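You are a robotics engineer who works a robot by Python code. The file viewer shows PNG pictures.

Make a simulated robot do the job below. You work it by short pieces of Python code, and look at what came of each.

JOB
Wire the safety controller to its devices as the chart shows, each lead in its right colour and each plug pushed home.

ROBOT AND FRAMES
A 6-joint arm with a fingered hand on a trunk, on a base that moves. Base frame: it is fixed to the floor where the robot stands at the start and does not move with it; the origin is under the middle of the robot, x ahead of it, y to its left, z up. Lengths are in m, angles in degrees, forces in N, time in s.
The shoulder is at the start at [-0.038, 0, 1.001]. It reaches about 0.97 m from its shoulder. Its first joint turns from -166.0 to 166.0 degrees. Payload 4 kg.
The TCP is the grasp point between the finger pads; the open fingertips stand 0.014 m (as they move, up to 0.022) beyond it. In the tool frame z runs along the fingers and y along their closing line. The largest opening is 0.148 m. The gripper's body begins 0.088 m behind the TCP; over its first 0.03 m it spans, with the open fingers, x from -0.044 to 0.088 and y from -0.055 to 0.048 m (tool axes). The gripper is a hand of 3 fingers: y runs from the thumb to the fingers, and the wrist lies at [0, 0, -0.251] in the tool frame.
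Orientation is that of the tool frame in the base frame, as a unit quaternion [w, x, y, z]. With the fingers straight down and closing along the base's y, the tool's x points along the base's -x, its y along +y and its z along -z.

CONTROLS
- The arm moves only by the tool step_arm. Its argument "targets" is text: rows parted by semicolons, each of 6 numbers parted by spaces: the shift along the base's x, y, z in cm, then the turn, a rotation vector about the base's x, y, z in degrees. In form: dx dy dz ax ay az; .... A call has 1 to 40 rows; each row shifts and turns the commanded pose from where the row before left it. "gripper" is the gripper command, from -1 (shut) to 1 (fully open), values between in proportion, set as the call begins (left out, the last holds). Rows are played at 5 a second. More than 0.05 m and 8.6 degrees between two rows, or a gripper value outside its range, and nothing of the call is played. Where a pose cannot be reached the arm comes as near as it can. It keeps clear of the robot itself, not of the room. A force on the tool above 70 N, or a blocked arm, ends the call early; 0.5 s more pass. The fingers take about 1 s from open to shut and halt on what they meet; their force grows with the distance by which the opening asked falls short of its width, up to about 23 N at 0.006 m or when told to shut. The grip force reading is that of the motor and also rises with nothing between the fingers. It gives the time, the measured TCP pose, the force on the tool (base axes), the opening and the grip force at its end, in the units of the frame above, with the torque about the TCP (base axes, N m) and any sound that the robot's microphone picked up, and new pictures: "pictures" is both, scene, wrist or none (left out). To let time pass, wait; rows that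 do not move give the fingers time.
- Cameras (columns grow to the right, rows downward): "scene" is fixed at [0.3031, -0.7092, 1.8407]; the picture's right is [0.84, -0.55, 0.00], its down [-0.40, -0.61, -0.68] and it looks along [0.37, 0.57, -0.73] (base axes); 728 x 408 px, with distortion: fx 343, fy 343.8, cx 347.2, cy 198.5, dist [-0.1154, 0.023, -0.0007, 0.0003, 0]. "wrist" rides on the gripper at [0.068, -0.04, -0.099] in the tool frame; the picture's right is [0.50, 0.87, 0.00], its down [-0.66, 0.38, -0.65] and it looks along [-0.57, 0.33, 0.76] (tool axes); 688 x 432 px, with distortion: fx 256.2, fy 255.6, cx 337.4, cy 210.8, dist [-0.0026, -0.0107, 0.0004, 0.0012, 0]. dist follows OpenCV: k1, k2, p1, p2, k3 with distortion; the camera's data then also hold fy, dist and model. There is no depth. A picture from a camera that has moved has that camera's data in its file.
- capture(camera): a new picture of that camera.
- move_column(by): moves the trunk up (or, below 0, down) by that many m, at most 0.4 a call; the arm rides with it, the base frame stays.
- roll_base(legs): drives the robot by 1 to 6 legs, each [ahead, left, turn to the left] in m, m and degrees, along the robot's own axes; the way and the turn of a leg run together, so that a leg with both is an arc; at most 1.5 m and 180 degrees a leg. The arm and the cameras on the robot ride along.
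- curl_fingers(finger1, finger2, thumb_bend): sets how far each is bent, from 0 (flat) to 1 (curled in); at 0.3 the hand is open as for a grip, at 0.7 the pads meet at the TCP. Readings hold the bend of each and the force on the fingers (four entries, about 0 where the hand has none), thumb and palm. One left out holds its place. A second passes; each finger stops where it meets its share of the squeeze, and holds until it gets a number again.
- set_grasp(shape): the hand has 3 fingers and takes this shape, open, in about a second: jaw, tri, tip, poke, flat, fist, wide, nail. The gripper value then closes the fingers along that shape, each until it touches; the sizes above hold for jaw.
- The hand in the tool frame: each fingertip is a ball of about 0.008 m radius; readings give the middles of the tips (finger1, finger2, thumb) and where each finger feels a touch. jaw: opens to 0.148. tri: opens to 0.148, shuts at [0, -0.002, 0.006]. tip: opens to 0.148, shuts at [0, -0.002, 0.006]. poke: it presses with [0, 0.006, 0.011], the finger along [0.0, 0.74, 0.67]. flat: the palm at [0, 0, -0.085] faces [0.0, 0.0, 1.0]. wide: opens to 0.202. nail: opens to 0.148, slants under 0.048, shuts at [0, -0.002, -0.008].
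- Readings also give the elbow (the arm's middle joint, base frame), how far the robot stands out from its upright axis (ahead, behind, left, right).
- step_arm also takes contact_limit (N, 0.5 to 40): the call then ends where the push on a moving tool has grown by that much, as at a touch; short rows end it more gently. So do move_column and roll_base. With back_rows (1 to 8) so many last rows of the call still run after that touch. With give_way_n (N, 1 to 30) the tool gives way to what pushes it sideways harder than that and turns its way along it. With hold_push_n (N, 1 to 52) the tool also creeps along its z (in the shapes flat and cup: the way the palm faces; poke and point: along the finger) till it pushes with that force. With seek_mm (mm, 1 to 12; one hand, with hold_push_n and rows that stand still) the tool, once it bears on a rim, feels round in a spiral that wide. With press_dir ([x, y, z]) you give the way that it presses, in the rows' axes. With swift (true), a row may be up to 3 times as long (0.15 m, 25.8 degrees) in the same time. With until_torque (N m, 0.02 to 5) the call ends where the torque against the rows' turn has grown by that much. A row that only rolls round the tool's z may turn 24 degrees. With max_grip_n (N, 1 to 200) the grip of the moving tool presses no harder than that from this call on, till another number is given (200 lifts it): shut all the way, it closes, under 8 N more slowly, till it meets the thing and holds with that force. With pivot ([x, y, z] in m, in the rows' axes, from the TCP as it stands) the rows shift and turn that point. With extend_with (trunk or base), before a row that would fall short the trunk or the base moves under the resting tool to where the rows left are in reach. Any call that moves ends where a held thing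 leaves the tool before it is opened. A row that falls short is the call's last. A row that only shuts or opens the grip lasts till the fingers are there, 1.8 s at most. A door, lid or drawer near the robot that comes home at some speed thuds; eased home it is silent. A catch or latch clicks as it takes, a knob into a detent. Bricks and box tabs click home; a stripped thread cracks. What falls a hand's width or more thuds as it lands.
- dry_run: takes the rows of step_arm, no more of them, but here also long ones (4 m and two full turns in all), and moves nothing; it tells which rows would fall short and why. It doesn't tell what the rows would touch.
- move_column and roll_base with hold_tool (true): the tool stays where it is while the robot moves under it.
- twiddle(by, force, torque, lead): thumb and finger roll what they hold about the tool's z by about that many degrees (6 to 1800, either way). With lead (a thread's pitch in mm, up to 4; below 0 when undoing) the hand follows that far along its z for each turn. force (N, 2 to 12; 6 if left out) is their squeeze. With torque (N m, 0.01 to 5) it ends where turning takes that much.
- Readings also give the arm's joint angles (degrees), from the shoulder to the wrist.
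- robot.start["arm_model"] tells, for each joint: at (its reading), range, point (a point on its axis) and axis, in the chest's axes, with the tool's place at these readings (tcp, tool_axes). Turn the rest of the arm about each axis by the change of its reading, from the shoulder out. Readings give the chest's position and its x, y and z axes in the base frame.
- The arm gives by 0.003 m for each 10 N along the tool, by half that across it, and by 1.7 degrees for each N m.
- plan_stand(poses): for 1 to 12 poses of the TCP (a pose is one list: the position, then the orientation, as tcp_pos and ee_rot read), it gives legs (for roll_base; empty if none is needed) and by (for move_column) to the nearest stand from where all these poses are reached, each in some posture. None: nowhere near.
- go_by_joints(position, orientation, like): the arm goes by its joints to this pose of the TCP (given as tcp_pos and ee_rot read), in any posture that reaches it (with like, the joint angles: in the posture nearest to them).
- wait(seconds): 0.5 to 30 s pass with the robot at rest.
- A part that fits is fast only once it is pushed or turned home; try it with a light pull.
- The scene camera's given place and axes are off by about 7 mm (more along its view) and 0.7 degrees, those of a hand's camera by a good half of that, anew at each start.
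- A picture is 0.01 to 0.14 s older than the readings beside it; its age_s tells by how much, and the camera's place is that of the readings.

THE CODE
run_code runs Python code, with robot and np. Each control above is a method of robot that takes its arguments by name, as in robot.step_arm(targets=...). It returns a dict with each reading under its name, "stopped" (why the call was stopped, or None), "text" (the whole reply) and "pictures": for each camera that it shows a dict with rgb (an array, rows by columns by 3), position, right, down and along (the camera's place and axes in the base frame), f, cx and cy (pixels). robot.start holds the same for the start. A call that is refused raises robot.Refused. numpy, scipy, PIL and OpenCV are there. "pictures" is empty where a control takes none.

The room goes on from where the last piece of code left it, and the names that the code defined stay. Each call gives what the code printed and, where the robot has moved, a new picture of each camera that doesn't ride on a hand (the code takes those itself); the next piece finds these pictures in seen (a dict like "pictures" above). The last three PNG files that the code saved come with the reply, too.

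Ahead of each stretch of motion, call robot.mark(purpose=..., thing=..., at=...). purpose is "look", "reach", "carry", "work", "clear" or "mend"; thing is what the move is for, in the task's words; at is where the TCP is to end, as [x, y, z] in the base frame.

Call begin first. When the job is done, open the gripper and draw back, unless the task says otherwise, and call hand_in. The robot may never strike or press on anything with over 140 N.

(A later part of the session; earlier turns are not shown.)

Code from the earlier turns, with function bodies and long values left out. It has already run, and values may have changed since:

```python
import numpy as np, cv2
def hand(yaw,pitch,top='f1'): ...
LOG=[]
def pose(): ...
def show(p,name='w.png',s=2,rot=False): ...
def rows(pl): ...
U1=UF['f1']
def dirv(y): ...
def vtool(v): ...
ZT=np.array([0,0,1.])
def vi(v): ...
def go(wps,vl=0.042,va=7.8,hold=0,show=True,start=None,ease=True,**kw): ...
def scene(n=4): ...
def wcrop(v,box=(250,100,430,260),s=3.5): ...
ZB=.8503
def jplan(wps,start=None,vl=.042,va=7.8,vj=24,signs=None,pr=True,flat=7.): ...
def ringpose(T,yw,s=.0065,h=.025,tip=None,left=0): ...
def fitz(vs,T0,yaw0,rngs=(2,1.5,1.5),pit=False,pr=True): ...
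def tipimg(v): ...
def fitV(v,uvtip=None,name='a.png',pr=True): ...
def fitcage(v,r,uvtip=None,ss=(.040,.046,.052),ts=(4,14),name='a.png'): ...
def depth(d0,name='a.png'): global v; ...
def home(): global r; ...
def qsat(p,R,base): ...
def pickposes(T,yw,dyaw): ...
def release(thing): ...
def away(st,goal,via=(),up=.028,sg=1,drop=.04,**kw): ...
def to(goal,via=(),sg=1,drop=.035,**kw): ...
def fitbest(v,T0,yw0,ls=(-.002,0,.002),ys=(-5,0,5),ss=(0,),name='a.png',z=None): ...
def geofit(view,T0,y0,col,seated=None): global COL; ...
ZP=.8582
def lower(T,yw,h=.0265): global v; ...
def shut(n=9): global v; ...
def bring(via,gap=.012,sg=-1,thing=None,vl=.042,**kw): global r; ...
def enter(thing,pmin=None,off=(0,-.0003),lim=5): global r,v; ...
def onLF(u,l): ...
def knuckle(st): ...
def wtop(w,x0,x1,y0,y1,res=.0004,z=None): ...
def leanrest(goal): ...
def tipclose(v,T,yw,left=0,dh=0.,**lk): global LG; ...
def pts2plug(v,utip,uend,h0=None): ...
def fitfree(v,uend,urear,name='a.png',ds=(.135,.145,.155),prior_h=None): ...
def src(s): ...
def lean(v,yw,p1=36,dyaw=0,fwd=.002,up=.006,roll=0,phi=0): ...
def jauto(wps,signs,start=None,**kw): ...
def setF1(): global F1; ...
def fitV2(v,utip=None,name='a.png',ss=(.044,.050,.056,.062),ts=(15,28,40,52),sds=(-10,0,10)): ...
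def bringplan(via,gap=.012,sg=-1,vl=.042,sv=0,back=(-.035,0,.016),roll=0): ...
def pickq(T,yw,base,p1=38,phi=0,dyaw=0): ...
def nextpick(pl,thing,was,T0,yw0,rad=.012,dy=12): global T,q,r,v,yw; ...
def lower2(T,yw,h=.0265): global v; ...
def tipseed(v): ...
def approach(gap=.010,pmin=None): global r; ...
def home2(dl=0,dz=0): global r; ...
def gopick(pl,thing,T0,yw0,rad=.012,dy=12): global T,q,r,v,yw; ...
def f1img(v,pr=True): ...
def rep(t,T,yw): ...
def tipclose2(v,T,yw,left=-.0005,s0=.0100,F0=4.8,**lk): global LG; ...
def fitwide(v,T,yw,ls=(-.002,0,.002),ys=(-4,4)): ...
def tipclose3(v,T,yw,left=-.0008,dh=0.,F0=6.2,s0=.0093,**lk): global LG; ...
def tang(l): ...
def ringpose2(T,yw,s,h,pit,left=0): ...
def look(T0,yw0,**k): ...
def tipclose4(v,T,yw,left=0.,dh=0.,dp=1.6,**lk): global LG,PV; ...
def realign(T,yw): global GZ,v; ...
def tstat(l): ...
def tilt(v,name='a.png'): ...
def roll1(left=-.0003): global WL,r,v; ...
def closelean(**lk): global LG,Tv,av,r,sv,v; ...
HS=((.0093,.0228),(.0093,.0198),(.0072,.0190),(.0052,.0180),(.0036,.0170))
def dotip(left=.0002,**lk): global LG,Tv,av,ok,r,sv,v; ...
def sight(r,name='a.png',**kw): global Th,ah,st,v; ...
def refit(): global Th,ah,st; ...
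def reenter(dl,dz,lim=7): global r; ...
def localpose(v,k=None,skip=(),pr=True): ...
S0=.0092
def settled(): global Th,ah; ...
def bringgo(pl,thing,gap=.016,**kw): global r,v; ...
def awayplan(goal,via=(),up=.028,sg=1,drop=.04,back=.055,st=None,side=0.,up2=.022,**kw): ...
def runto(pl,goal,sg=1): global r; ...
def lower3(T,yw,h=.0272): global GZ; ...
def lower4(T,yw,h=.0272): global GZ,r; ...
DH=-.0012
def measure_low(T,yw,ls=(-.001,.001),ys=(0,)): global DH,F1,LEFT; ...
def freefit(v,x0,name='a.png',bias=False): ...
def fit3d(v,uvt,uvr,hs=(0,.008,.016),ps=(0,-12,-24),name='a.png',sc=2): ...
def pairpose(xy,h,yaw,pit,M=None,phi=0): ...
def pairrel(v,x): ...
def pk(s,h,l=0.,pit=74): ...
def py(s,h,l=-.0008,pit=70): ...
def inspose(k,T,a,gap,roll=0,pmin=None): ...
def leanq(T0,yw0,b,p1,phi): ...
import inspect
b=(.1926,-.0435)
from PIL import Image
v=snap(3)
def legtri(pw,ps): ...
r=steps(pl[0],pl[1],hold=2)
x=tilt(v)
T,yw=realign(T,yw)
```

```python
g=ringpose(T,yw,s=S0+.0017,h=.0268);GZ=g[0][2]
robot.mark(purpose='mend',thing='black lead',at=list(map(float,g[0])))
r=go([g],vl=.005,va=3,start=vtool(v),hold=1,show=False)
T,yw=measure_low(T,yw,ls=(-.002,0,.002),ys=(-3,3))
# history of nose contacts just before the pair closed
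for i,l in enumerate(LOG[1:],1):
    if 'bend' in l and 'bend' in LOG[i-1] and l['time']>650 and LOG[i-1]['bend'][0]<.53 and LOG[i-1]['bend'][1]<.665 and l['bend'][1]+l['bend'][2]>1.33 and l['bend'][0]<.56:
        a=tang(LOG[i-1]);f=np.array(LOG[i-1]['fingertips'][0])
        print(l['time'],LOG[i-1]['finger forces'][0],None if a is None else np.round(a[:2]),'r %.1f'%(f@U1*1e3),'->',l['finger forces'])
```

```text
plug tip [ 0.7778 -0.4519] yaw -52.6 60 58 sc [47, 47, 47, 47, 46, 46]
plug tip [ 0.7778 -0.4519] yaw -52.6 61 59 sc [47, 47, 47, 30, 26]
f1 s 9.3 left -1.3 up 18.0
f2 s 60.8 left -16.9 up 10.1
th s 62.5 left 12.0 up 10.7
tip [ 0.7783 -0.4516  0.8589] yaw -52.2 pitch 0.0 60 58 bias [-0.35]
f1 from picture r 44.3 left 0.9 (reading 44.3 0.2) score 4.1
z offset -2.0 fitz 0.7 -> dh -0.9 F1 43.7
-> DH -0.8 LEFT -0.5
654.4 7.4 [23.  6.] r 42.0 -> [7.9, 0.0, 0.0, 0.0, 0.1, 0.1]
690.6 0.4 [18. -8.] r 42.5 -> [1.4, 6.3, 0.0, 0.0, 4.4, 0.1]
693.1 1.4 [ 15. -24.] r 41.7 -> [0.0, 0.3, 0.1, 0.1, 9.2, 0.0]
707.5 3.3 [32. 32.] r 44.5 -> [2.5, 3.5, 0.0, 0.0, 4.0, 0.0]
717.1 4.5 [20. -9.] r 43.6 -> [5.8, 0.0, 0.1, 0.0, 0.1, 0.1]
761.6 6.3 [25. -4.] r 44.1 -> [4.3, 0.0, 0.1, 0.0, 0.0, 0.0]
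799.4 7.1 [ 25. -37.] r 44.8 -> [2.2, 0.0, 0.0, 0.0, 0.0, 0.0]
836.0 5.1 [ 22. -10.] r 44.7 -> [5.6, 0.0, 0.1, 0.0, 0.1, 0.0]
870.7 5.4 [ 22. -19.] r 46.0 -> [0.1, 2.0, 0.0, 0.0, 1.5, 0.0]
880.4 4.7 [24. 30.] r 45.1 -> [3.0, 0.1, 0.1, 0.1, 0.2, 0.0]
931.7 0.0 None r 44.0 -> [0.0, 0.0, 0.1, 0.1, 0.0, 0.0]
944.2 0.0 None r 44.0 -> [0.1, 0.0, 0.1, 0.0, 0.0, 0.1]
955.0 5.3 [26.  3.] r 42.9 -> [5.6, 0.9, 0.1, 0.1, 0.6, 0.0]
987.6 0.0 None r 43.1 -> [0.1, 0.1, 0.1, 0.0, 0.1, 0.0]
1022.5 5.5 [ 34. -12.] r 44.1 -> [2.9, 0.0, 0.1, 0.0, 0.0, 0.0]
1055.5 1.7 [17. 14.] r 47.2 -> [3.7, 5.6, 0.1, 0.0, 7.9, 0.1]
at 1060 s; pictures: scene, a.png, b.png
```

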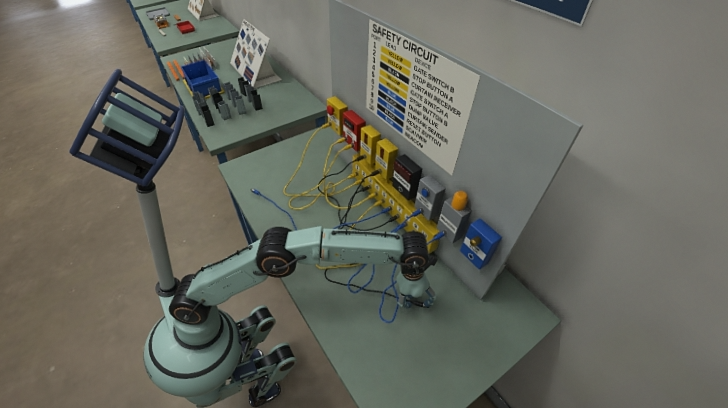

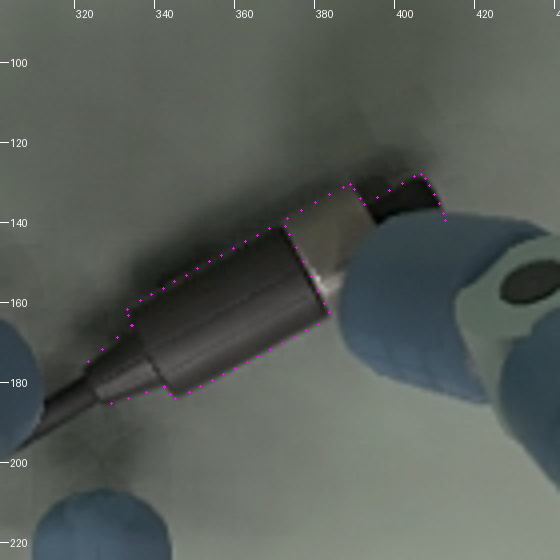

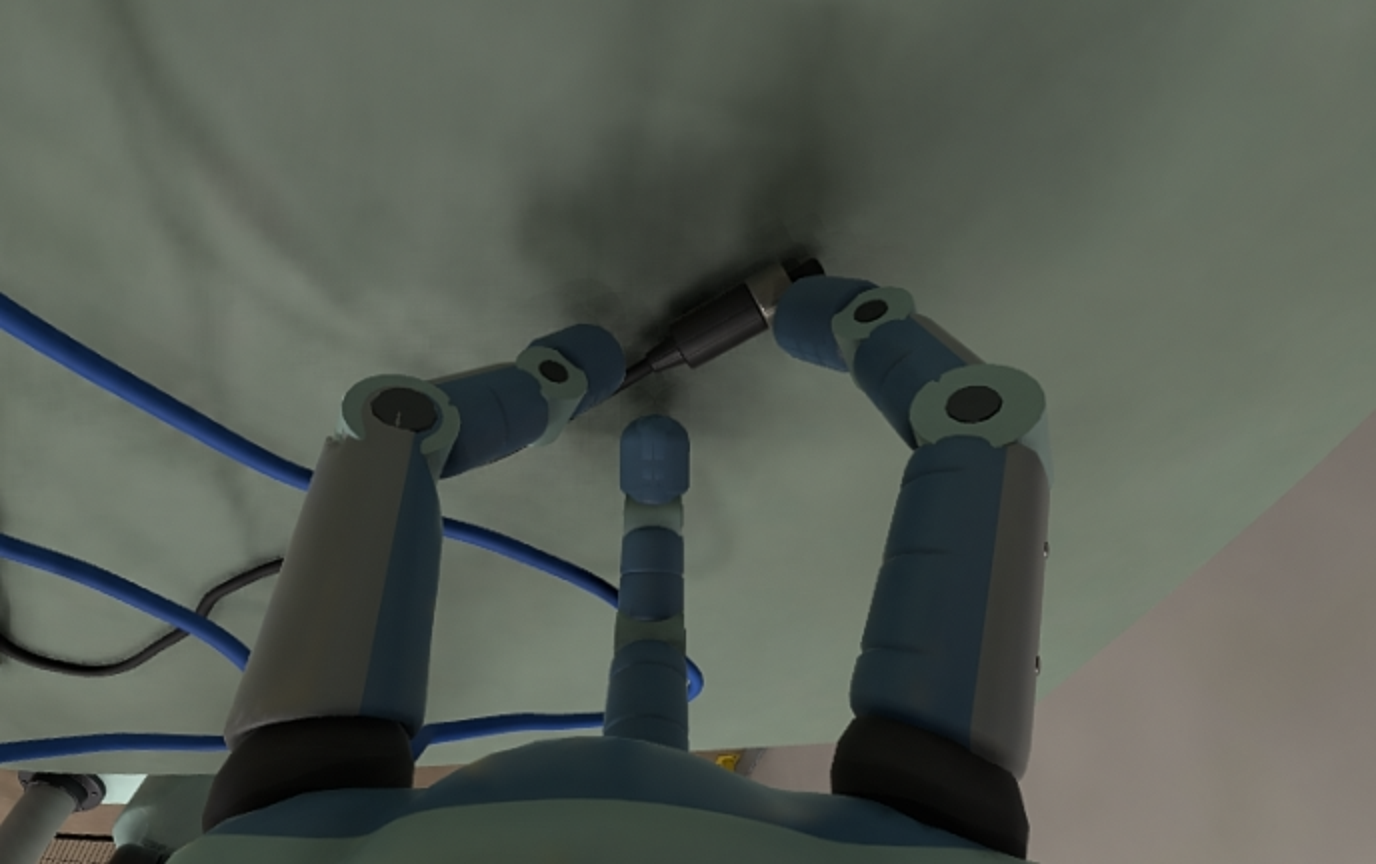

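```python
DH=-.0005;F1=U1*.0436+ZT*.006
res=dotip(left=0.,p1=38,phi=-4,up=.008,fwd=0.);print(res)
```

```text
n 13 q end [ 26.  14. 100. -69.  21. 147.] min [ 26.  14.  44. -69.  21.  78.] max [ 36.  38. 100.   6.  80. 147.] maxstep [ 2.  6. 12. 25. 13. 24.] err 0.000
dry: every row is in reach
moved | t 1065.3 None err mm 2.0 deg 0.2 q [26.4, 14.0, 0.0, 99.2, -67.4, 20.6, 145.3] F [0.6, 0.2, -0.4] ff [0.0, 0.1, 0.1, 0.1, 0.0, 0.0] []
1061.8 [4.1, 0.0, 0.0, 0.0, 0.0, 0.0] h [18.3 10.9 11.7] s 1.8 l 0.4 back 32 left -5 d 5.7
1063.2 [3.5, 0.1, 0.1, 0.1, 0.1, 0.1] h [17.1 11.3 15.6] s 2.1 l -4.3 back 28 left -11 d 5.9
True
in V: s 50.6 left -1.0 above 9.1 tilt 35.1 side -4.7 low 19.5 world pitch -3 sc [80, 80, 80, 80, 80]
None
at 1066 s; pictures: scene, b.png, a.png
```

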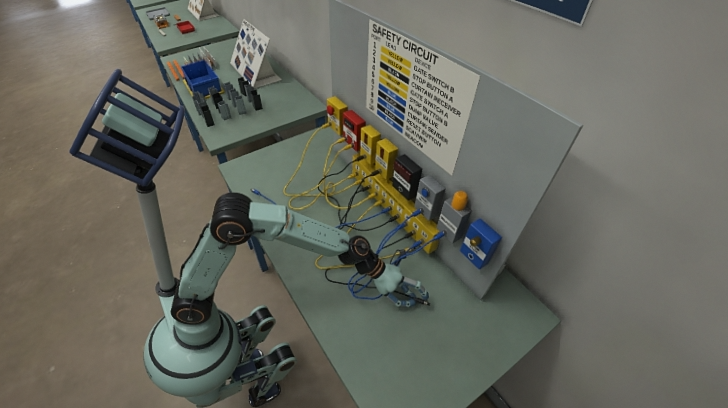

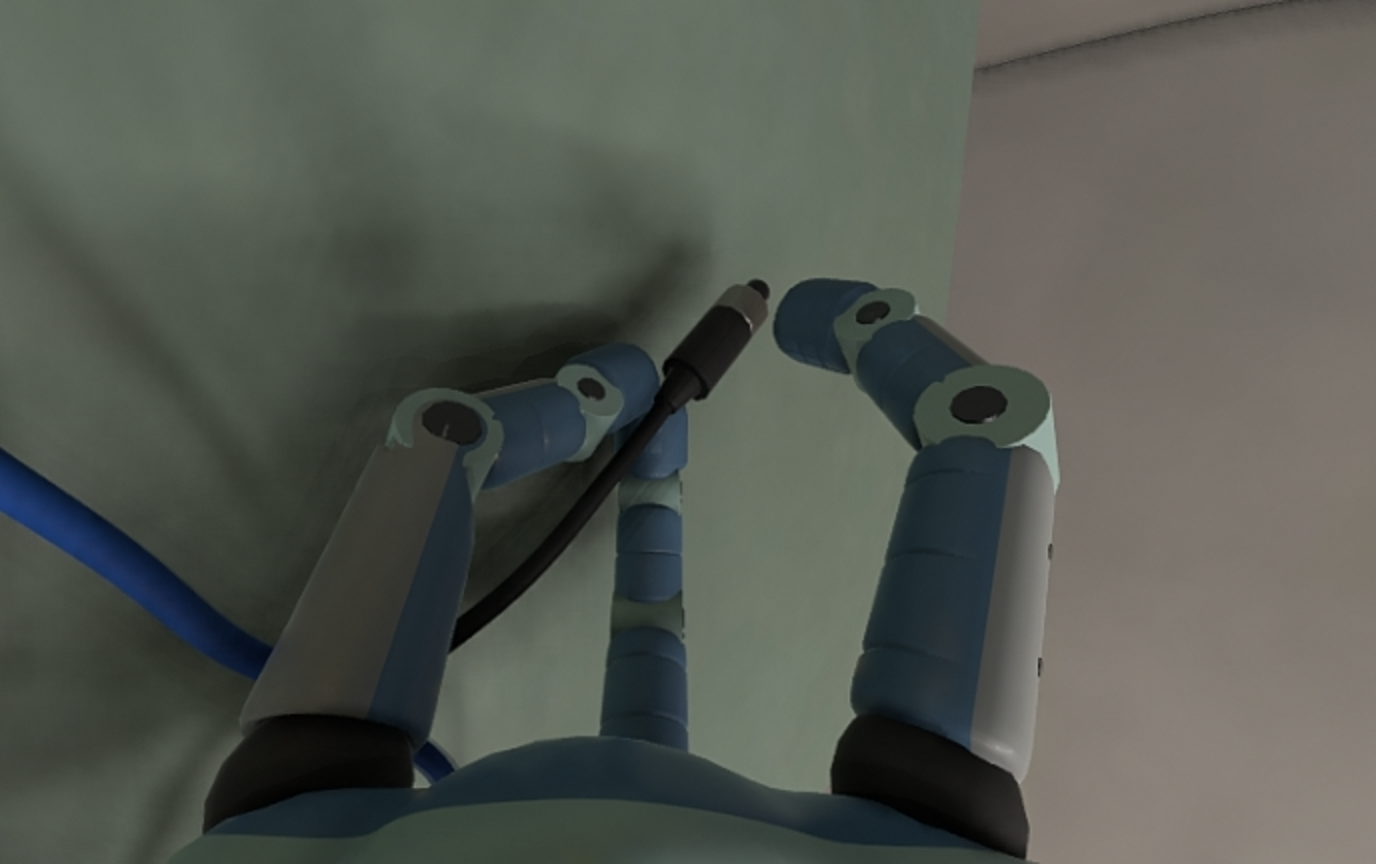

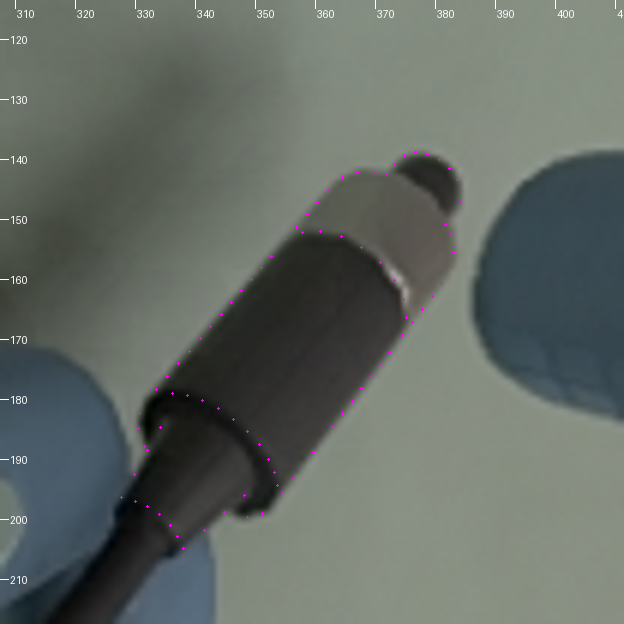

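```python
r=shut(12);Th,ah=fitcage(v,r,ss=(.046,.050,.054),ts=(2,12))
q=scene(2);im=Image.fromarray(q['rgb'].astype(np.uint8)).crop((300,200,480,350));im.resize((1080,900),Image.LANCZOS).save('c.png')
print(pose()[0],r['joint angles'])
```

```text
1068.0 [9.6, 0.1, 0.1, 0.0, 0.1, 0.1] [[0.0163, 0.0095, 0.0034], [-0.0038, 0.0035, 0.0068], [-0.0002, -0.0012, 0.0046]] [-0.6, 0.3, 1.0] 14.2
cage: tip [0.0097 0.0069 0.0539] tilt 5.2 side 1.4 s 48.4 off l 1.2 h 0.7 sc [(38, 48), (38, 49), (38, 48), (38, 48), (37, 48)]
[ 0.7452 -0.4104  0.8775] [26.4, 14.1, 0.0, 99.1, -67.4, 20.7, 145.3]
at 1068 s; pictures: scene, b.png, a.png, c.png
```

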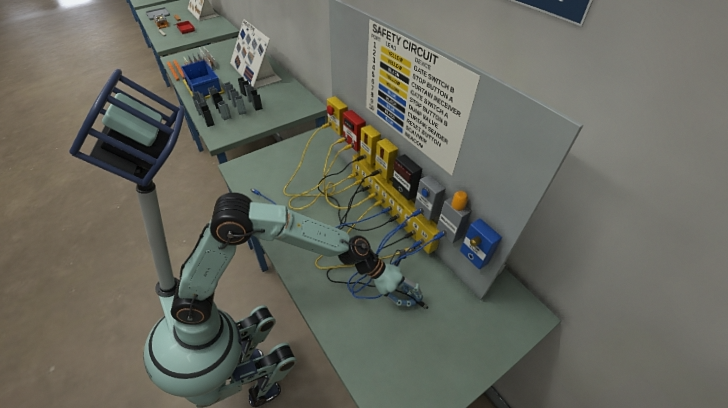

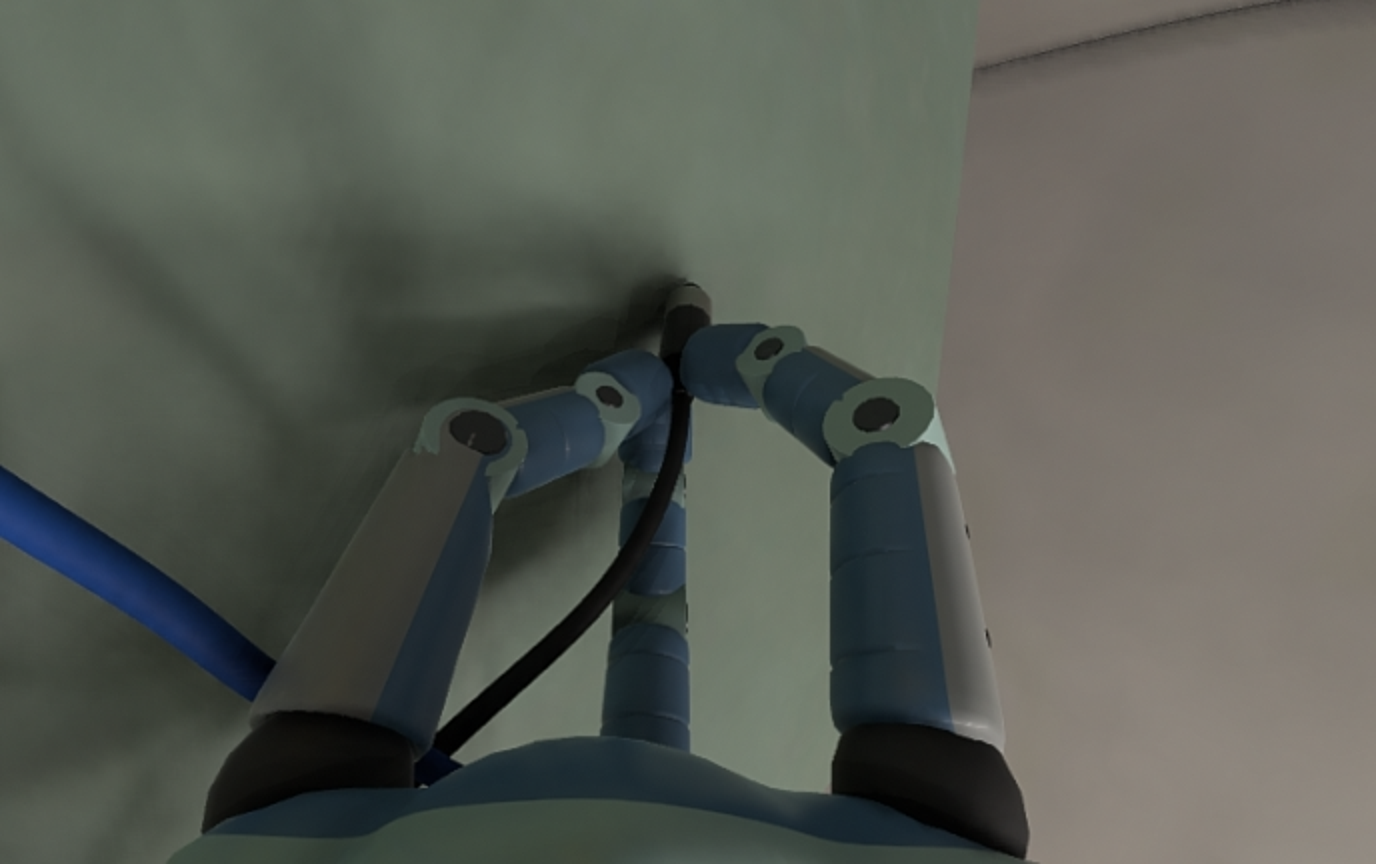

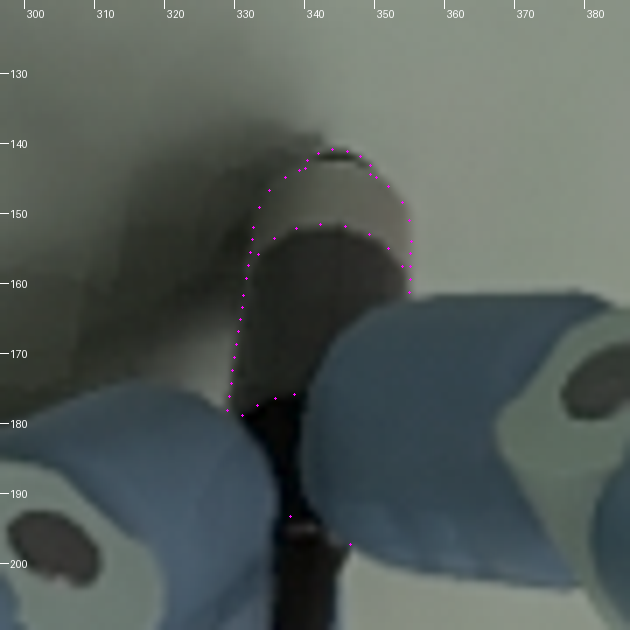

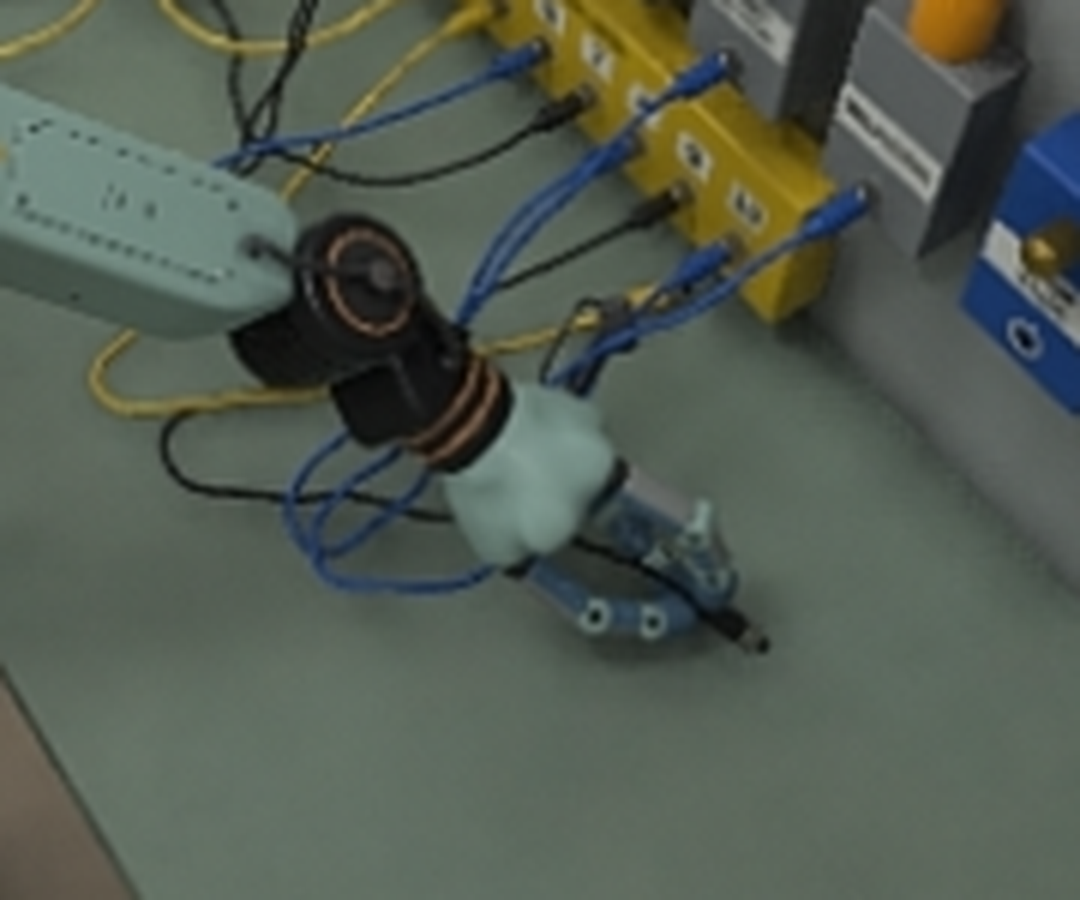

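```python
for i,l in enumerate(LOG[1:],1):
    if 'bend' in l and 'bend' in LOG[i-1] and l['time']>700 and LOG[i-1]['bend'][0]<.56 and l['bend'][0]>.6: print(l['time'],l['finger forces'],l['bend'],l['fingertips'][0],l['grip_force'])
k='scanner';ROLL=0
p,R=vtool(v);print('tip h',((p+R@Th)[2]-ZB)*1e3)
print(inspose(k,Th,ah,.016)[0],qsat(*inspose(k,Th,ah,.016),b))
pl=bringplan([list(p+[.004,-.02,.03]),[.68,-.50,.915],[.58,-.47,.92],[.54,-.36,.95],[.58,-.22,1.03],[.68,-.15,1.07]],gap=.016,vl=.045,back=(-.035,0,.02))
print([np.round(x[0],3).tolist() for x in pl[0]])
for x in pl[0]:
    z=x[1][:,2];W_=x[0]-z*.251;print('yaw %.0f pitch %.0f'%(np.degrees(np.arctan2(z[1],z[0])),np.degrees(np.arcsin(-z[2]))),'wrist',W_.round(2),'cam',(x[0]+x[1]@[.068,-.04,-.099]).round(2))
```

```text
724.7 [5.5, 0.0, 0.1, 0.0, 0.0, 0.0] [0.66, 0.7, 0.7] [0.0147, 0.009, 0.0039] 12.5
769.1 [10.1, 0.0, 0.0, 0.1, 0.0, 0.1] [0.66, 0.71, 0.7] [0.0154, 0.0077, 0.0045] 13.9
806.4 [4.6, 0.1, 0.0, 0.0, 0.0, 0.1] [0.65, 0.71, 0.7] [0.0158, 0.0079, 0.0048] 9.8
840.6 [5.5, 0.0, 0.0, 0.0, 0.0, 0.0] [0.66, 0.71, 0.7] [0.0146, 0.0092, 0.0041] 9.5
885.9 [8.7, 0.0, 0.0, 0.0, 0.0, 0.0] [0.66, 0.7, 0.7] [0.0127, 0.0078, 0.0048] 13.8
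960.8 [12.0, 0.0, 0.1, 0.0, 0.0, 0.0] [0.65, 0.7, 0.7] [0.0165, 0.0085, 0.0059] 14.3
991.3 [10.2, 0.0, 0.0, 0.0, 0.0, 0.0] [0.64, 0.7, 0.7] [0.017, 0.0101, 0.0044] 14.1
1027.8 [8.8, 0.1, 0.1, 0.0, 0.0, 0.0] [0.66, 0.71, 0.7] [0.0127, 0.0079, 0.0063] 14.2
1068.0 [9.6, 0.1, 0.1, 0.0, 0.1, 0.1] [0.65, 0.71, 0.7] [0.0163, 0.0095, 0.0034] 14.2
tip h 1.4692061677057389
[ 0.82757382 -0.13200658  1.03295459] [[13, -1, 116, -18, -35, 77], [13, -1, 116, 162, 35, -103]]
7.8 7.0 would fall short: row 9, 10, 11, 12, 13, 14, 15 (row 9: the arm would meet the robot's body; short by 0.038 m 
7.8 11.0 would fall short: row 9, 10, 11, 12, 13, 14, 15 (row 9: the arm would meet the robot's body; short by 0.038 m 
7.5 7.0 would fall short: row 9, 10, 11, 12, 13, 14, 15 (row 9: the arm would meet the robot's body; short by 0.038 m 
7.5 11.0 would fall short: row 9, 10, 11, 12, 13, 14, 15 (row 9: the arm would meet the robot's body; short by 0.038 m 
7.2 11.0 would fall short: row 9, 10, 11, 12, 13, 14, 15 (row 9: the arm would meet the robot's body; short by 0.04 m a
7.2 7.0 would fall short: row 9, 10, 11, 12, 13, 14, 15 (row 9: the arm would meet the robot's body; short by 0.04 m a
6.9 11.0 would fall short: row 9, 10, 11, 12, 13, 14, 15 (row 9: the arm would meet the robot's body; short by 0.041 m 
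6.9 7.0 would fall short: row 9, 10, 11, 12, 13, 14, 15 (row 9: the arm would meet the robot's body; short by 0.041 m 
6.6 11.0 would fall short: row 8, 9, 10, 11, 12, 13, 14, 15 (row 8: the arm would meet the robot's body; short by 0.004
6.6 7.0 would fall short: row 8, 9, 10, 11, 12, 13, 14, 15 (row 8: the arm would meet the robot's body; short by 0.004
Traceback (most recent call last):
  File "code483", line 7, in <module>
    print([np.round(x[0],3).tolist() for x in pl[0]])
                                              ~~^^^
TypeError: 'NoneType' object is not subscriptable
at 1068 s; pictures: scene
```

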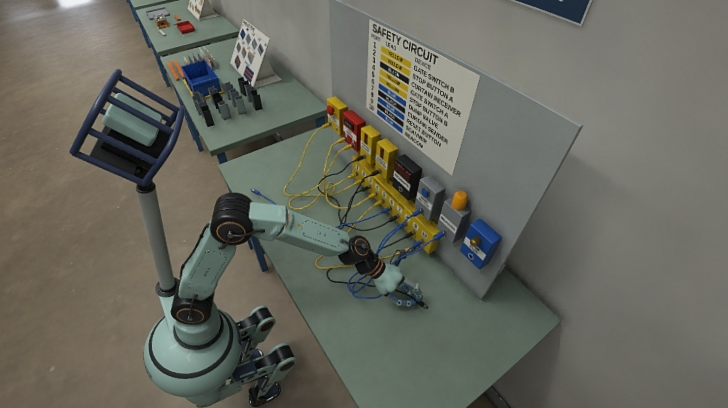

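```python
p,R=vtool(v)
via=[(p+[.006,-.022,.028],R),(np.array([.69,-.505,.912]),hand(-56,42)),(np.array([.605,-.495,.925]),hand(-58,46)),(np.array([.60,-.43,1.0]),hand(-52,42)),[.68,-.27,1.075]]
pl=bringplan(via,gap=.016,vl=.045,back=(-.04,0,.022))
if pl:
  for x in pl[0]:
    z=x[1][:,2];W_=x[0]-z*.251;print(x[0].round(3),'yaw %.0f pitch %.0f'%(np.degrees(np.arctan2(z[1],z[0])),np.degrees(np.arcsin(-z[2]))),'wrist',W_.round(2),'cam',(x[0]+x[1]@[.068,-.04,-.099]).round(2),'tip',(x[0]+x[1]@Th).round(3))
```

```text
7.2 11.0 would fall short: row 10, 11, 12, 13, 14, 15, 16 (row 10: the arm would meet the robot's body; short by 0.035 
7.2 7.0 would fall short: row 10, 11, 12, 13, 14, 15, 16 (row 10: the arm would meet the robot's body; short by 0.035 
7.5 11.0 would fall short: row 10, 11, 12, 13, 14, 15, 16 (row 10: the arm would meet the robot's body; short by 0.035 
7.5 7.0 would fall short: row 10, 11, 12, 13, 14, 15, 16 (row 10: the arm would meet the robot's body; short by 0.035 
7.8 11.0 would fall short: row 10, 11, 12, 13, 14, 15, 16 (row 10: the arm would meet the robot's body; short by 0.035 
7.8 7.0 would fall short: row 10, 11, 12, 13, 14, 15, 16 (row 10: the arm would meet the robot's body; short by 0.035 
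6.6 7.0 would fall short: row 10, 11, 12, 13, 14, 15, 16 (row 10: the arm would meet the robot's body; short by 0.02 m
6.9 7.0 would fall short: row 10, 11, 12, 13, 14, 15, 16 (row 10: the arm would meet the robot's body; short by 0.016 
6.6 11.0 would fall short: row 10, 11, 12, 13, 14, 15, 16 (row 10: the arm would meet the robot's body; short by 0.02 m
6.9 11.0 would fall short: row 10, 11, 12, 13, 14, 15, 16 (row 10: the arm would meet the robot's body; short by 0.017
at 1068 s; pictures: scene
```

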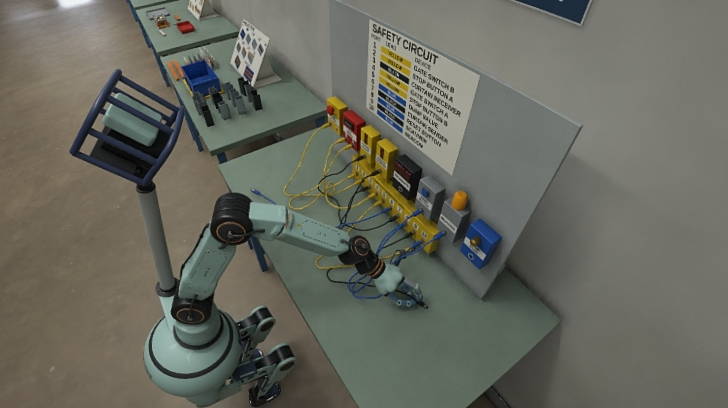

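```python
def showpl(pl):
  for x,q_ in zip(pl[0],jplan.Q):
    z=x[1][:,2];W_=x[0]-z*.251;print(x[0].round(3),'yaw %.0f pitch %.0f'%(np.degrees(np.arctan2(z[1],z[0])),np.degrees(np.arcsin(-z[2]))),'wrist',W_.round(2),'cam',(x[0]+x[1]@[.068,-.04,-.099]).round(2),'tip',(x[0]+x[1]@Th).round(3),q_.round().astype(int))
pa,Ra=inspose(k,Th,ah,.035)
wps=[(np.array(x),None) if not isinstance(x,tuple) else x for x in via]+[(pa+(-.04,0,.022),None),(pa,Ra),inspose(k,Th,ah,.016)]
pl=jplan(wps,start=vtool(v),signs=[0]*(len(wps)-2)+[-1,-1],vl=.045);showpl(pl)
print(robot.dry_run(targets='; '.join(rows(pl)))['text'])
```

```text
rows 18 q end [ 13.  -1. 116. -18. -35.  77.] J4 [-60, -43, -27, -14, -5, 0, 2, 3, -1, -3, -3, -3, -4, -8, -11, -15, -18, -18] J5 [21, 20, 18, 18, 19, 20, 21, 20, 14, 8, 2, -4, -11, -17, -23, -30, -36, -35] J6 range 69.0 136.0 pitch [38, 40, 41, 43, 44, 44, 43, 40, 35, 29, 24, 19, 15, 12, 10, 7, 5, 5]
[ 0.748 -0.423  0.892] yaw -56 pitch 38 wrist [ 0.64 -0.26  1.05] cam [ 0.78 -0.34  0.98] tip [ 0.776 -0.464  0.868] [ 28  14  96 -60  21 136]
[ 0.73  -0.455  0.905] yaw -57 pitch 40 wrist [ 0.62 -0.29  1.07] cam [ 0.76 -0.37  0.99] tip [ 0.757 -0.496  0.879] [ 33  14  94 -43  20 120]
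[ 0.703 -0.484  0.91 ] yaw -56 pitch 42 wrist [ 0.6  -0.33  1.08] cam [ 0.73 -0.4   1.  ] tip [ 0.729 -0.524  0.883] [ 38  13  94 -27  18 103]
[ 0.667 -0.498  0.916] yaw -56 pitch 43 wrist [ 0.57 -0.35  1.09] cam [ 0.7  -0.42  1.01] tip [ 0.693 -0.539  0.887] [ 42  11  97 -14  18  90]
[ 0.63  -0.495  0.925] yaw -57 pitch 45 wrist [ 0.53 -0.35  1.1 ] cam [ 0.66 -0.42  1.02] tip [ 0.655 -0.535  0.895] [ 46   7 101  -5  19  80]
[ 0.608 -0.478  0.945] yaw -56 pitch 45 wrist [ 0.51 -0.33  1.12] cam [ 0.64 -0.4   1.04] tip [ 0.633 -0.517  0.915] [ 47   2 104   0  20  74]
[ 0.602 -0.451  0.974] yaw -54 pitch 44 wrist [ 0.5  -0.3   1.15] cam [ 0.63 -0.37  1.07] tip [ 0.629 -0.49   0.946] [ 46  -3 107   2  21  71]
[ 0.608 -0.42   1.001] yaw -50 pitch 41 wrist [ 0.49 -0.27  1.17] cam [ 0.63 -0.34  1.1 ] tip [ 0.638 -0.458  0.975] [ 44  -8 109   3  20  69]
[ 0.622 -0.385  1.021] yaw -46 pitch 35 wrist [ 0.48 -0.24  1.17] cam [ 0.63 -0.29  1.11] tip [ 0.657 -0.422  1.   ] [ 40 -13 114  -1  14  71]
[ 0.64  -0.35   1.038] yaw -41 pitch 30 wrist [ 0.47 -0.21  1.16] cam [ 0.63 -0.25  1.12] tip [ 0.68  -0.385  1.021] [ 36 -16 117  -3   8  72]
[ 0.658 -0.314  1.054] yaw -35 pitch 25 wrist [ 0.47 -0.18  1.16] cam [ 0.64 -0.22  1.13] tip [ 0.701 -0.346  1.043] [ 32 -18 120  -3   2  71]
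[ 0.677 -0.279  1.067] yaw -29 pitch 20 wrist [ 0.47 -0.16  1.15] cam [ 0.64 -0.18  1.14] tip [ 0.724 -0.307  1.06 ] [ 28 -20 122  -3  -4  70]
[ 0.698 -0.242  1.07 ] yaw -24 pitch 16 wrist [ 0.48 -0.14  1.14] cam [ 0.65 -0.14  1.13] tip [ 0.748 -0.266  1.067] [ 24 -20 123  -4 -11  69]
[ 0.721 -0.206  1.066] yaw -18 pitch 13 wrist [ 0.49 -0.13  1.12] cam [ 0.66 -0.11  1.13] tip [ 0.773 -0.224  1.065] [ 20 -18 124  -8 -17  71]
[ 0.745 -0.169  1.06 ] yaw -12 pitch 10 wrist [ 0.5  -0.12  1.1 ] cam [ 0.67 -0.08  1.12] tip [ 0.798 -0.181  1.063] [ 16 -15 125 -11 -23  73]
[ 0.772 -0.143  1.051] yaw -7 pitch 8 wrist [ 0.53 -0.11  1.08] cam [ 0.69 -0.06  1.1 ] tip [ 0.827 -0.15   1.055] [ 14 -11 123 -15 -30  75]
[ 0.807 -0.132  1.037] yaw -3 pitch 5 wrist [ 0.56 -0.12  1.06] cam [ 0.71 -0.06  1.08] tip [ 0.861 -0.135  1.044] [ 13  -4 120 -18 -36  77]
[ 0.828 -0.132  1.033] yaw -2 pitch 5 wrist [ 0.58 -0.12  1.06] cam [ 0.74 -0.06  1.08] tip [ 0.882 -0.135  1.04 ] [ 13  -1 116 -18 -35  77]
would fall short: row 10, 11, 12, 13, 14, 15, 16 (row 10: the arm would meet the robot's body; short by 0.035 m and 6.0 degrees; another posture of the arm reaches the last pose; with extend_with the robot looks for a place from which the rows are in reach)
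fingertips at the last pose, as now bent (base frame): [[0.834, -0.132, 1.052], [0.835, -0.137, 1.032], [0.833, -0.131, 1.033]]
at 1068 s; pictures: scene
```

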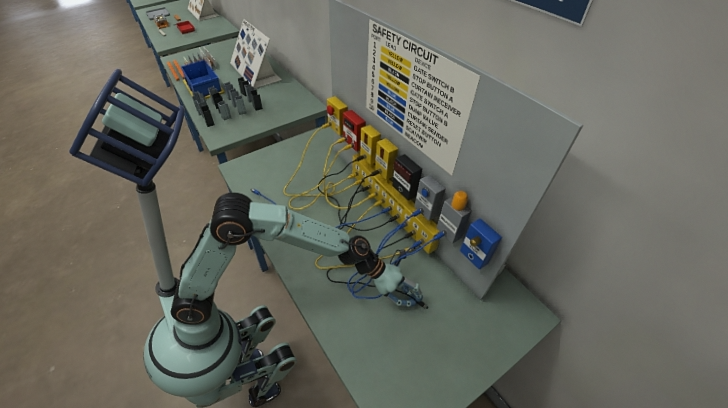

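```python
via=[(p+[.006,-.022,.028],R),(np.array([.69,-.505,.912]),hand(-56,42)),(np.array([.605,-.495,.925]),hand(-58,46)),(np.array([.625,-.455,1.0]),hand(-52,42)),[.70,-.375,1.055],[.75,-.25,1.07]]
pl=bringplan(via,gap=.016,vl=.045,back=(-.03,-.005,.018))
if pl: showpl(pl)
```

```text
rows 18 q end [ 13.  -1. 116. -18. -35.  77.] J4 [-59, -43, -26, -14, -5, 1, 3, 1, -2, -3, -3, -3, -3, -5, -10, -14, -18, -18] J5 [21, 20, 18, 18, 19, 20, 22, 20, 14, 8, 2, -4, -10, -17, -23, -30, -36, -35] J6 range 68.0 136.0 pitch [38, 40, 41, 43, 44, 44, 43, 38, 33, 28, 24, 20, 16, 12, 9, 7, 5, 5]
max x [0.803, 0.787, 0.76, 0.726, 0.692, 0.676, 0.678, 0.685, 0.695, 0.707, 0.727, 0.744, 0.759, 0.772, 0.783, 0.797, 0.824, 0.845] 
lowest mm [26, 39, 44, 49, 59, 82, 115, 143, 162, 177, 185, 187, 188, 184, 177, 164, 147, 143]
[ 0.748 -0.423  0.892] yaw -56 pitch 38 wrist [ 0.64 -0.26  1.05] cam [ 0.78 -0.34  0.98] tip [ 0.775 -0.465  0.868] [ 28  14  96 -59  21 136]
[ 0.73  -0.455  0.905] yaw -56 pitch 40 wrist [ 0.62 -0.3   1.07] cam [ 0.76 -0.37  0.99] tip [ 0.757 -0.496  0.879] [ 33  14  94 -43  20 119]
[ 0.702 -0.485  0.91 ] yaw -56 pitch 42 wrist [ 0.6  -0.33  1.08] cam [ 0.73 -0.41  1.  ] tip [ 0.728 -0.525  0.883] [ 38  13  94 -26  18 103]
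[ 0.666 -0.499  0.916] yaw -57 pitch 43 wrist [ 0.57 -0.35  1.09] cam [ 0.7  -0.42  1.01] tip [ 0.691 -0.539  0.887] [ 43  11  97 -14  18  90]
[ 0.63  -0.495  0.926] yaw -57 pitch 45 wrist [ 0.53 -0.35  1.1 ] cam [ 0.66 -0.42  1.02] tip [ 0.655 -0.535  0.896] [ 46   7 101  -5  19  80]
[ 0.615 -0.482  0.949] yaw -56 pitch 45 wrist [ 0.51 -0.33  1.13] cam [ 0.65 -0.41  1.05] tip [ 0.64  -0.522  0.92 ] [ 47   3 103   1  20  74]
[ 0.623 -0.462  0.982] yaw -53 pitch 43 wrist [ 0.51 -0.32  1.15] cam [ 0.65 -0.38  1.08] tip [ 0.65  -0.501  0.954] [ 46  -1 102   3  22  70]
[ 0.641 -0.439  1.009] yaw -50 pitch 39 wrist [ 0.51 -0.29  1.17] cam [ 0.66 -0.35  1.1 ] tip [ 0.672 -0.477  0.985] [ 43  -4 103   1  20  70]
[ 0.664 -0.414  1.028] yaw -46 pitch 34 wrist [ 0.52 -0.26  1.17] cam [ 0.67 -0.32  1.11] tip [ 0.699 -0.451  1.008] [ 40  -6 105  -2  14  73]
[ 0.687 -0.387  1.045] yaw -41 pitch 29 wrist [ 0.52 -0.24  1.17] cam [ 0.68 -0.29  1.13] tip [ 0.726 -0.422  1.029] [ 37  -8 107  -3   8  72]
[ 0.707 -0.353  1.056] yaw -36 pitch 24 wrist [ 0.52 -0.22  1.16] cam [ 0.69 -0.25  1.13] tip [ 0.75  -0.386  1.045] [ 33  -9 110  -3   2  71]
[ 0.724 -0.314  1.062] yaw -31 pitch 20 wrist [ 0.52 -0.19  1.15] cam [ 0.69 -0.21  1.13] tip [ 0.771 -0.343  1.055] [ 29 -11 113  -3  -4  69]
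[ 0.74  -0.273  1.066] yaw -25 pitch 16 wrist [ 0.52 -0.17  1.14] cam [ 0.69 -0.17  1.13] tip [ 0.79  -0.297  1.063] [ 25 -12 116  -3 -10  68]
[ 0.754 -0.232  1.066] yaw -20 pitch 13 wrist [ 0.52 -0.15  1.12] cam [ 0.69 -0.14  1.12] tip [ 0.806 -0.251  1.065] [ 21 -12 118  -5 -17  69]
[ 0.765 -0.19   1.06 ] yaw -14 pitch 10 wrist [ 0.52 -0.13  1.1 ] cam [ 0.69 -0.1   1.11] tip [ 0.819 -0.203  1.062] [ 17 -11 121 -10 -23  71]
[ 0.78  -0.154  1.05 ] yaw -8 pitch 7 wrist [ 0.53 -0.12  1.08] cam [ 0.7  -0.07  1.1 ] tip [ 0.835 -0.162  1.055] [ 15  -9 122 -14 -30  74]
[ 0.807 -0.133  1.037] yaw -3 pitch 5 wrist [ 0.56 -0.12  1.06] cam [ 0.72 -0.06  1.08] tip [ 0.861 -0.137  1.044] [ 13  -4 120 -18 -36  77]
[ 0.828 -0.132  1.033] yaw -2 pitch 5 wrist [ 0.58 -0.12  1.06] cam [ 0.74 -0.06  1.08] tip [ 0.882 -0.135  1.04 ] [ 13  -1 116 -18 -35  77]
at 1068 s; pictures: scene
```

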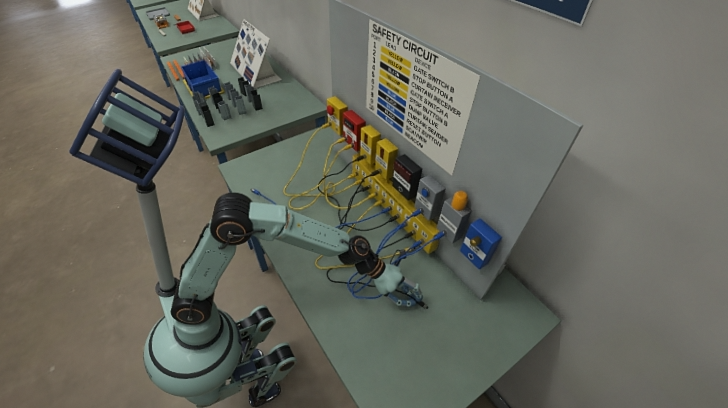

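```python
e=bringgo(pl,'black lead to the scanner');print(e)
```

```text
moved | t 1072.2 None err mm 1.6 deg 0.5 q [12.6, -1.1, 0.0, 116.2, -17.2, -35.3, 76.1] F [-0.2, -0.2, -0.4] ff [7.9, 0.1, 0.0, 0.1, 0.0, 0.1] []
tip tool [0.0095 0.001  0.0534] uv [337.  142.6] tilt 0.1 side 7.4 s 0.0476 pinch-axis l 1.5 h -1.1 sc 33.4 49 bias [0.13]
no holes
ring shift mm [ 0.54  0.68 -0.17] pts [35, 34] score 253
nose rel. hole: in -16.2 left 4.2 up -1.3 mm; axis left 5.7 up -4.8 deg
[-0.01616995  0.00417522 -0.00128571]
at 1072 s; pictures: scene, b.png, a.png
```

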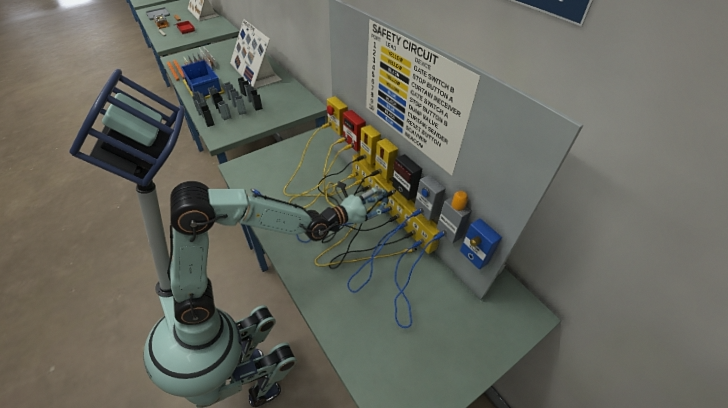

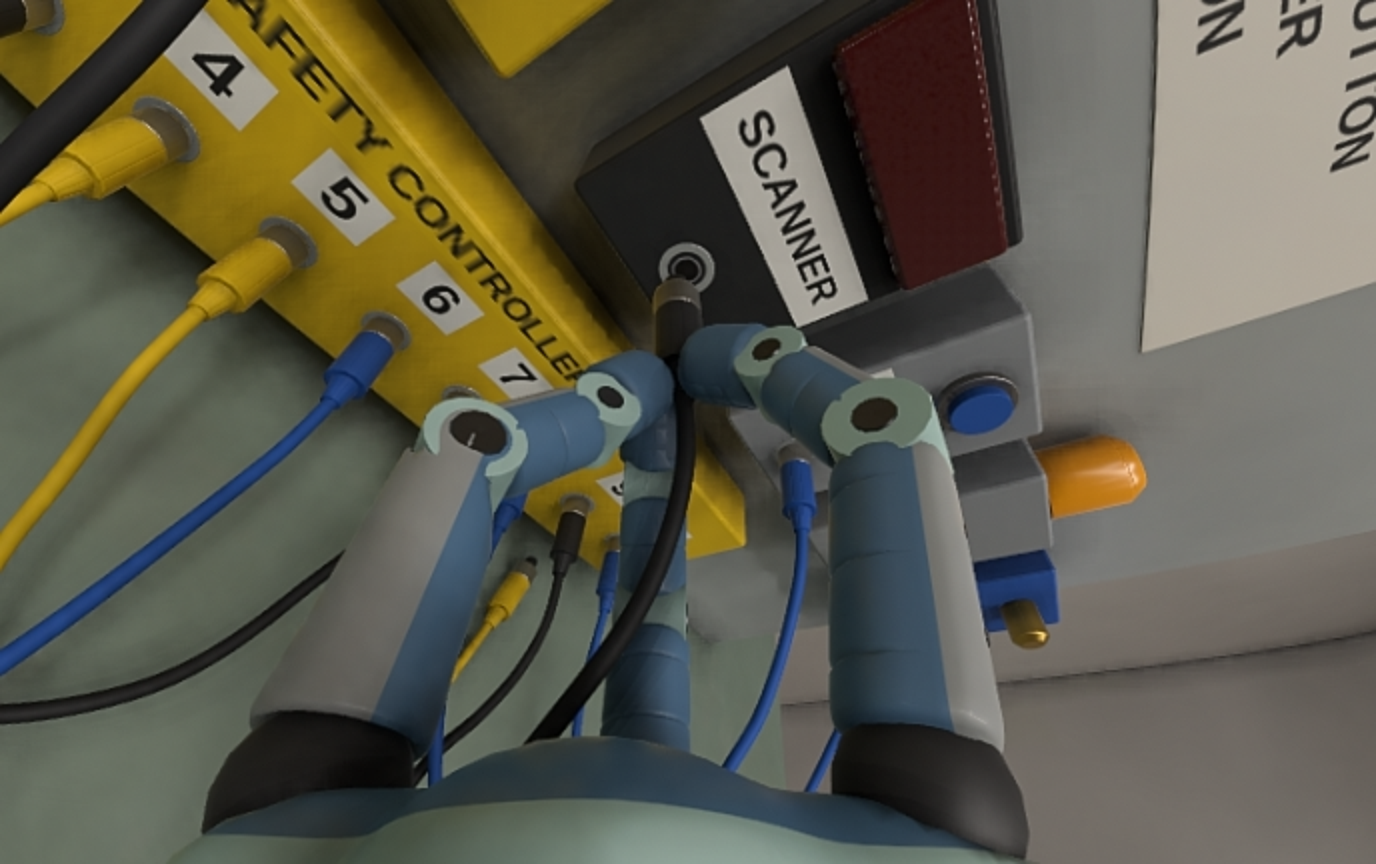

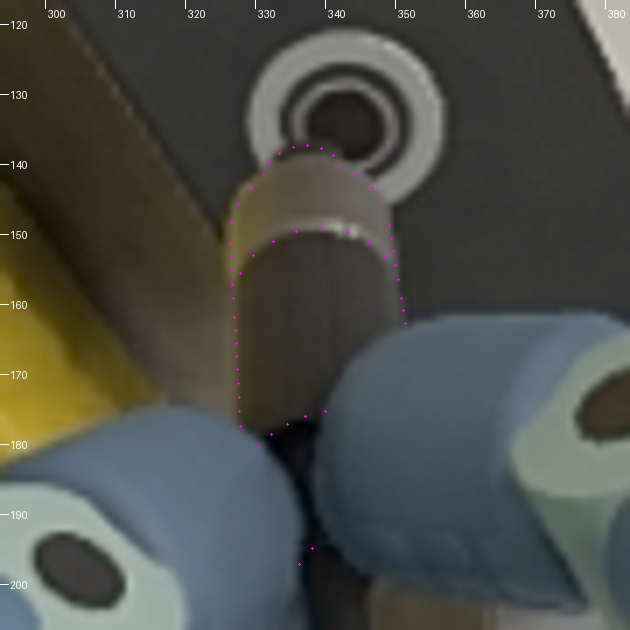

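```python
robot.mark(purpose='carry',thing='black lead to the scanner',at=list(map(float,inspose(k,Th,ah,.008)[0])))
e=approach(.008,None);print(e)
```

```text
approach | t 1073.7 stop False F [0.4, 0.0, 0.2] ff [7.9, 0.0, 0.2, 0.0, 0.0, 0.0] []
[[0.0148, 0.0075, 0.0042], [-0.0043, 0.0039, 0.0067], [-0.0002, -0.0012, 0.0046]]
tip tool [0.0099 0.0002 0.0515] uv [336.2 142.8] tilt -0.7 side 7.2 s 0.0458 pinch-axis l 0.2 h -1.7 sc 34.1 48 bias [0.25]
no holes
ring shift mm [ 0.08 -0.25 -0.07] pts [34, 35] score 255
nose rel. hole: in -10.2 left 1.7 up -0.5 mm; axis left 0.3 up -1.1 deg
[-0.01021324  0.00165707 -0.00050199]
at 1074 s; pictures: scene, b.png, a.png
```

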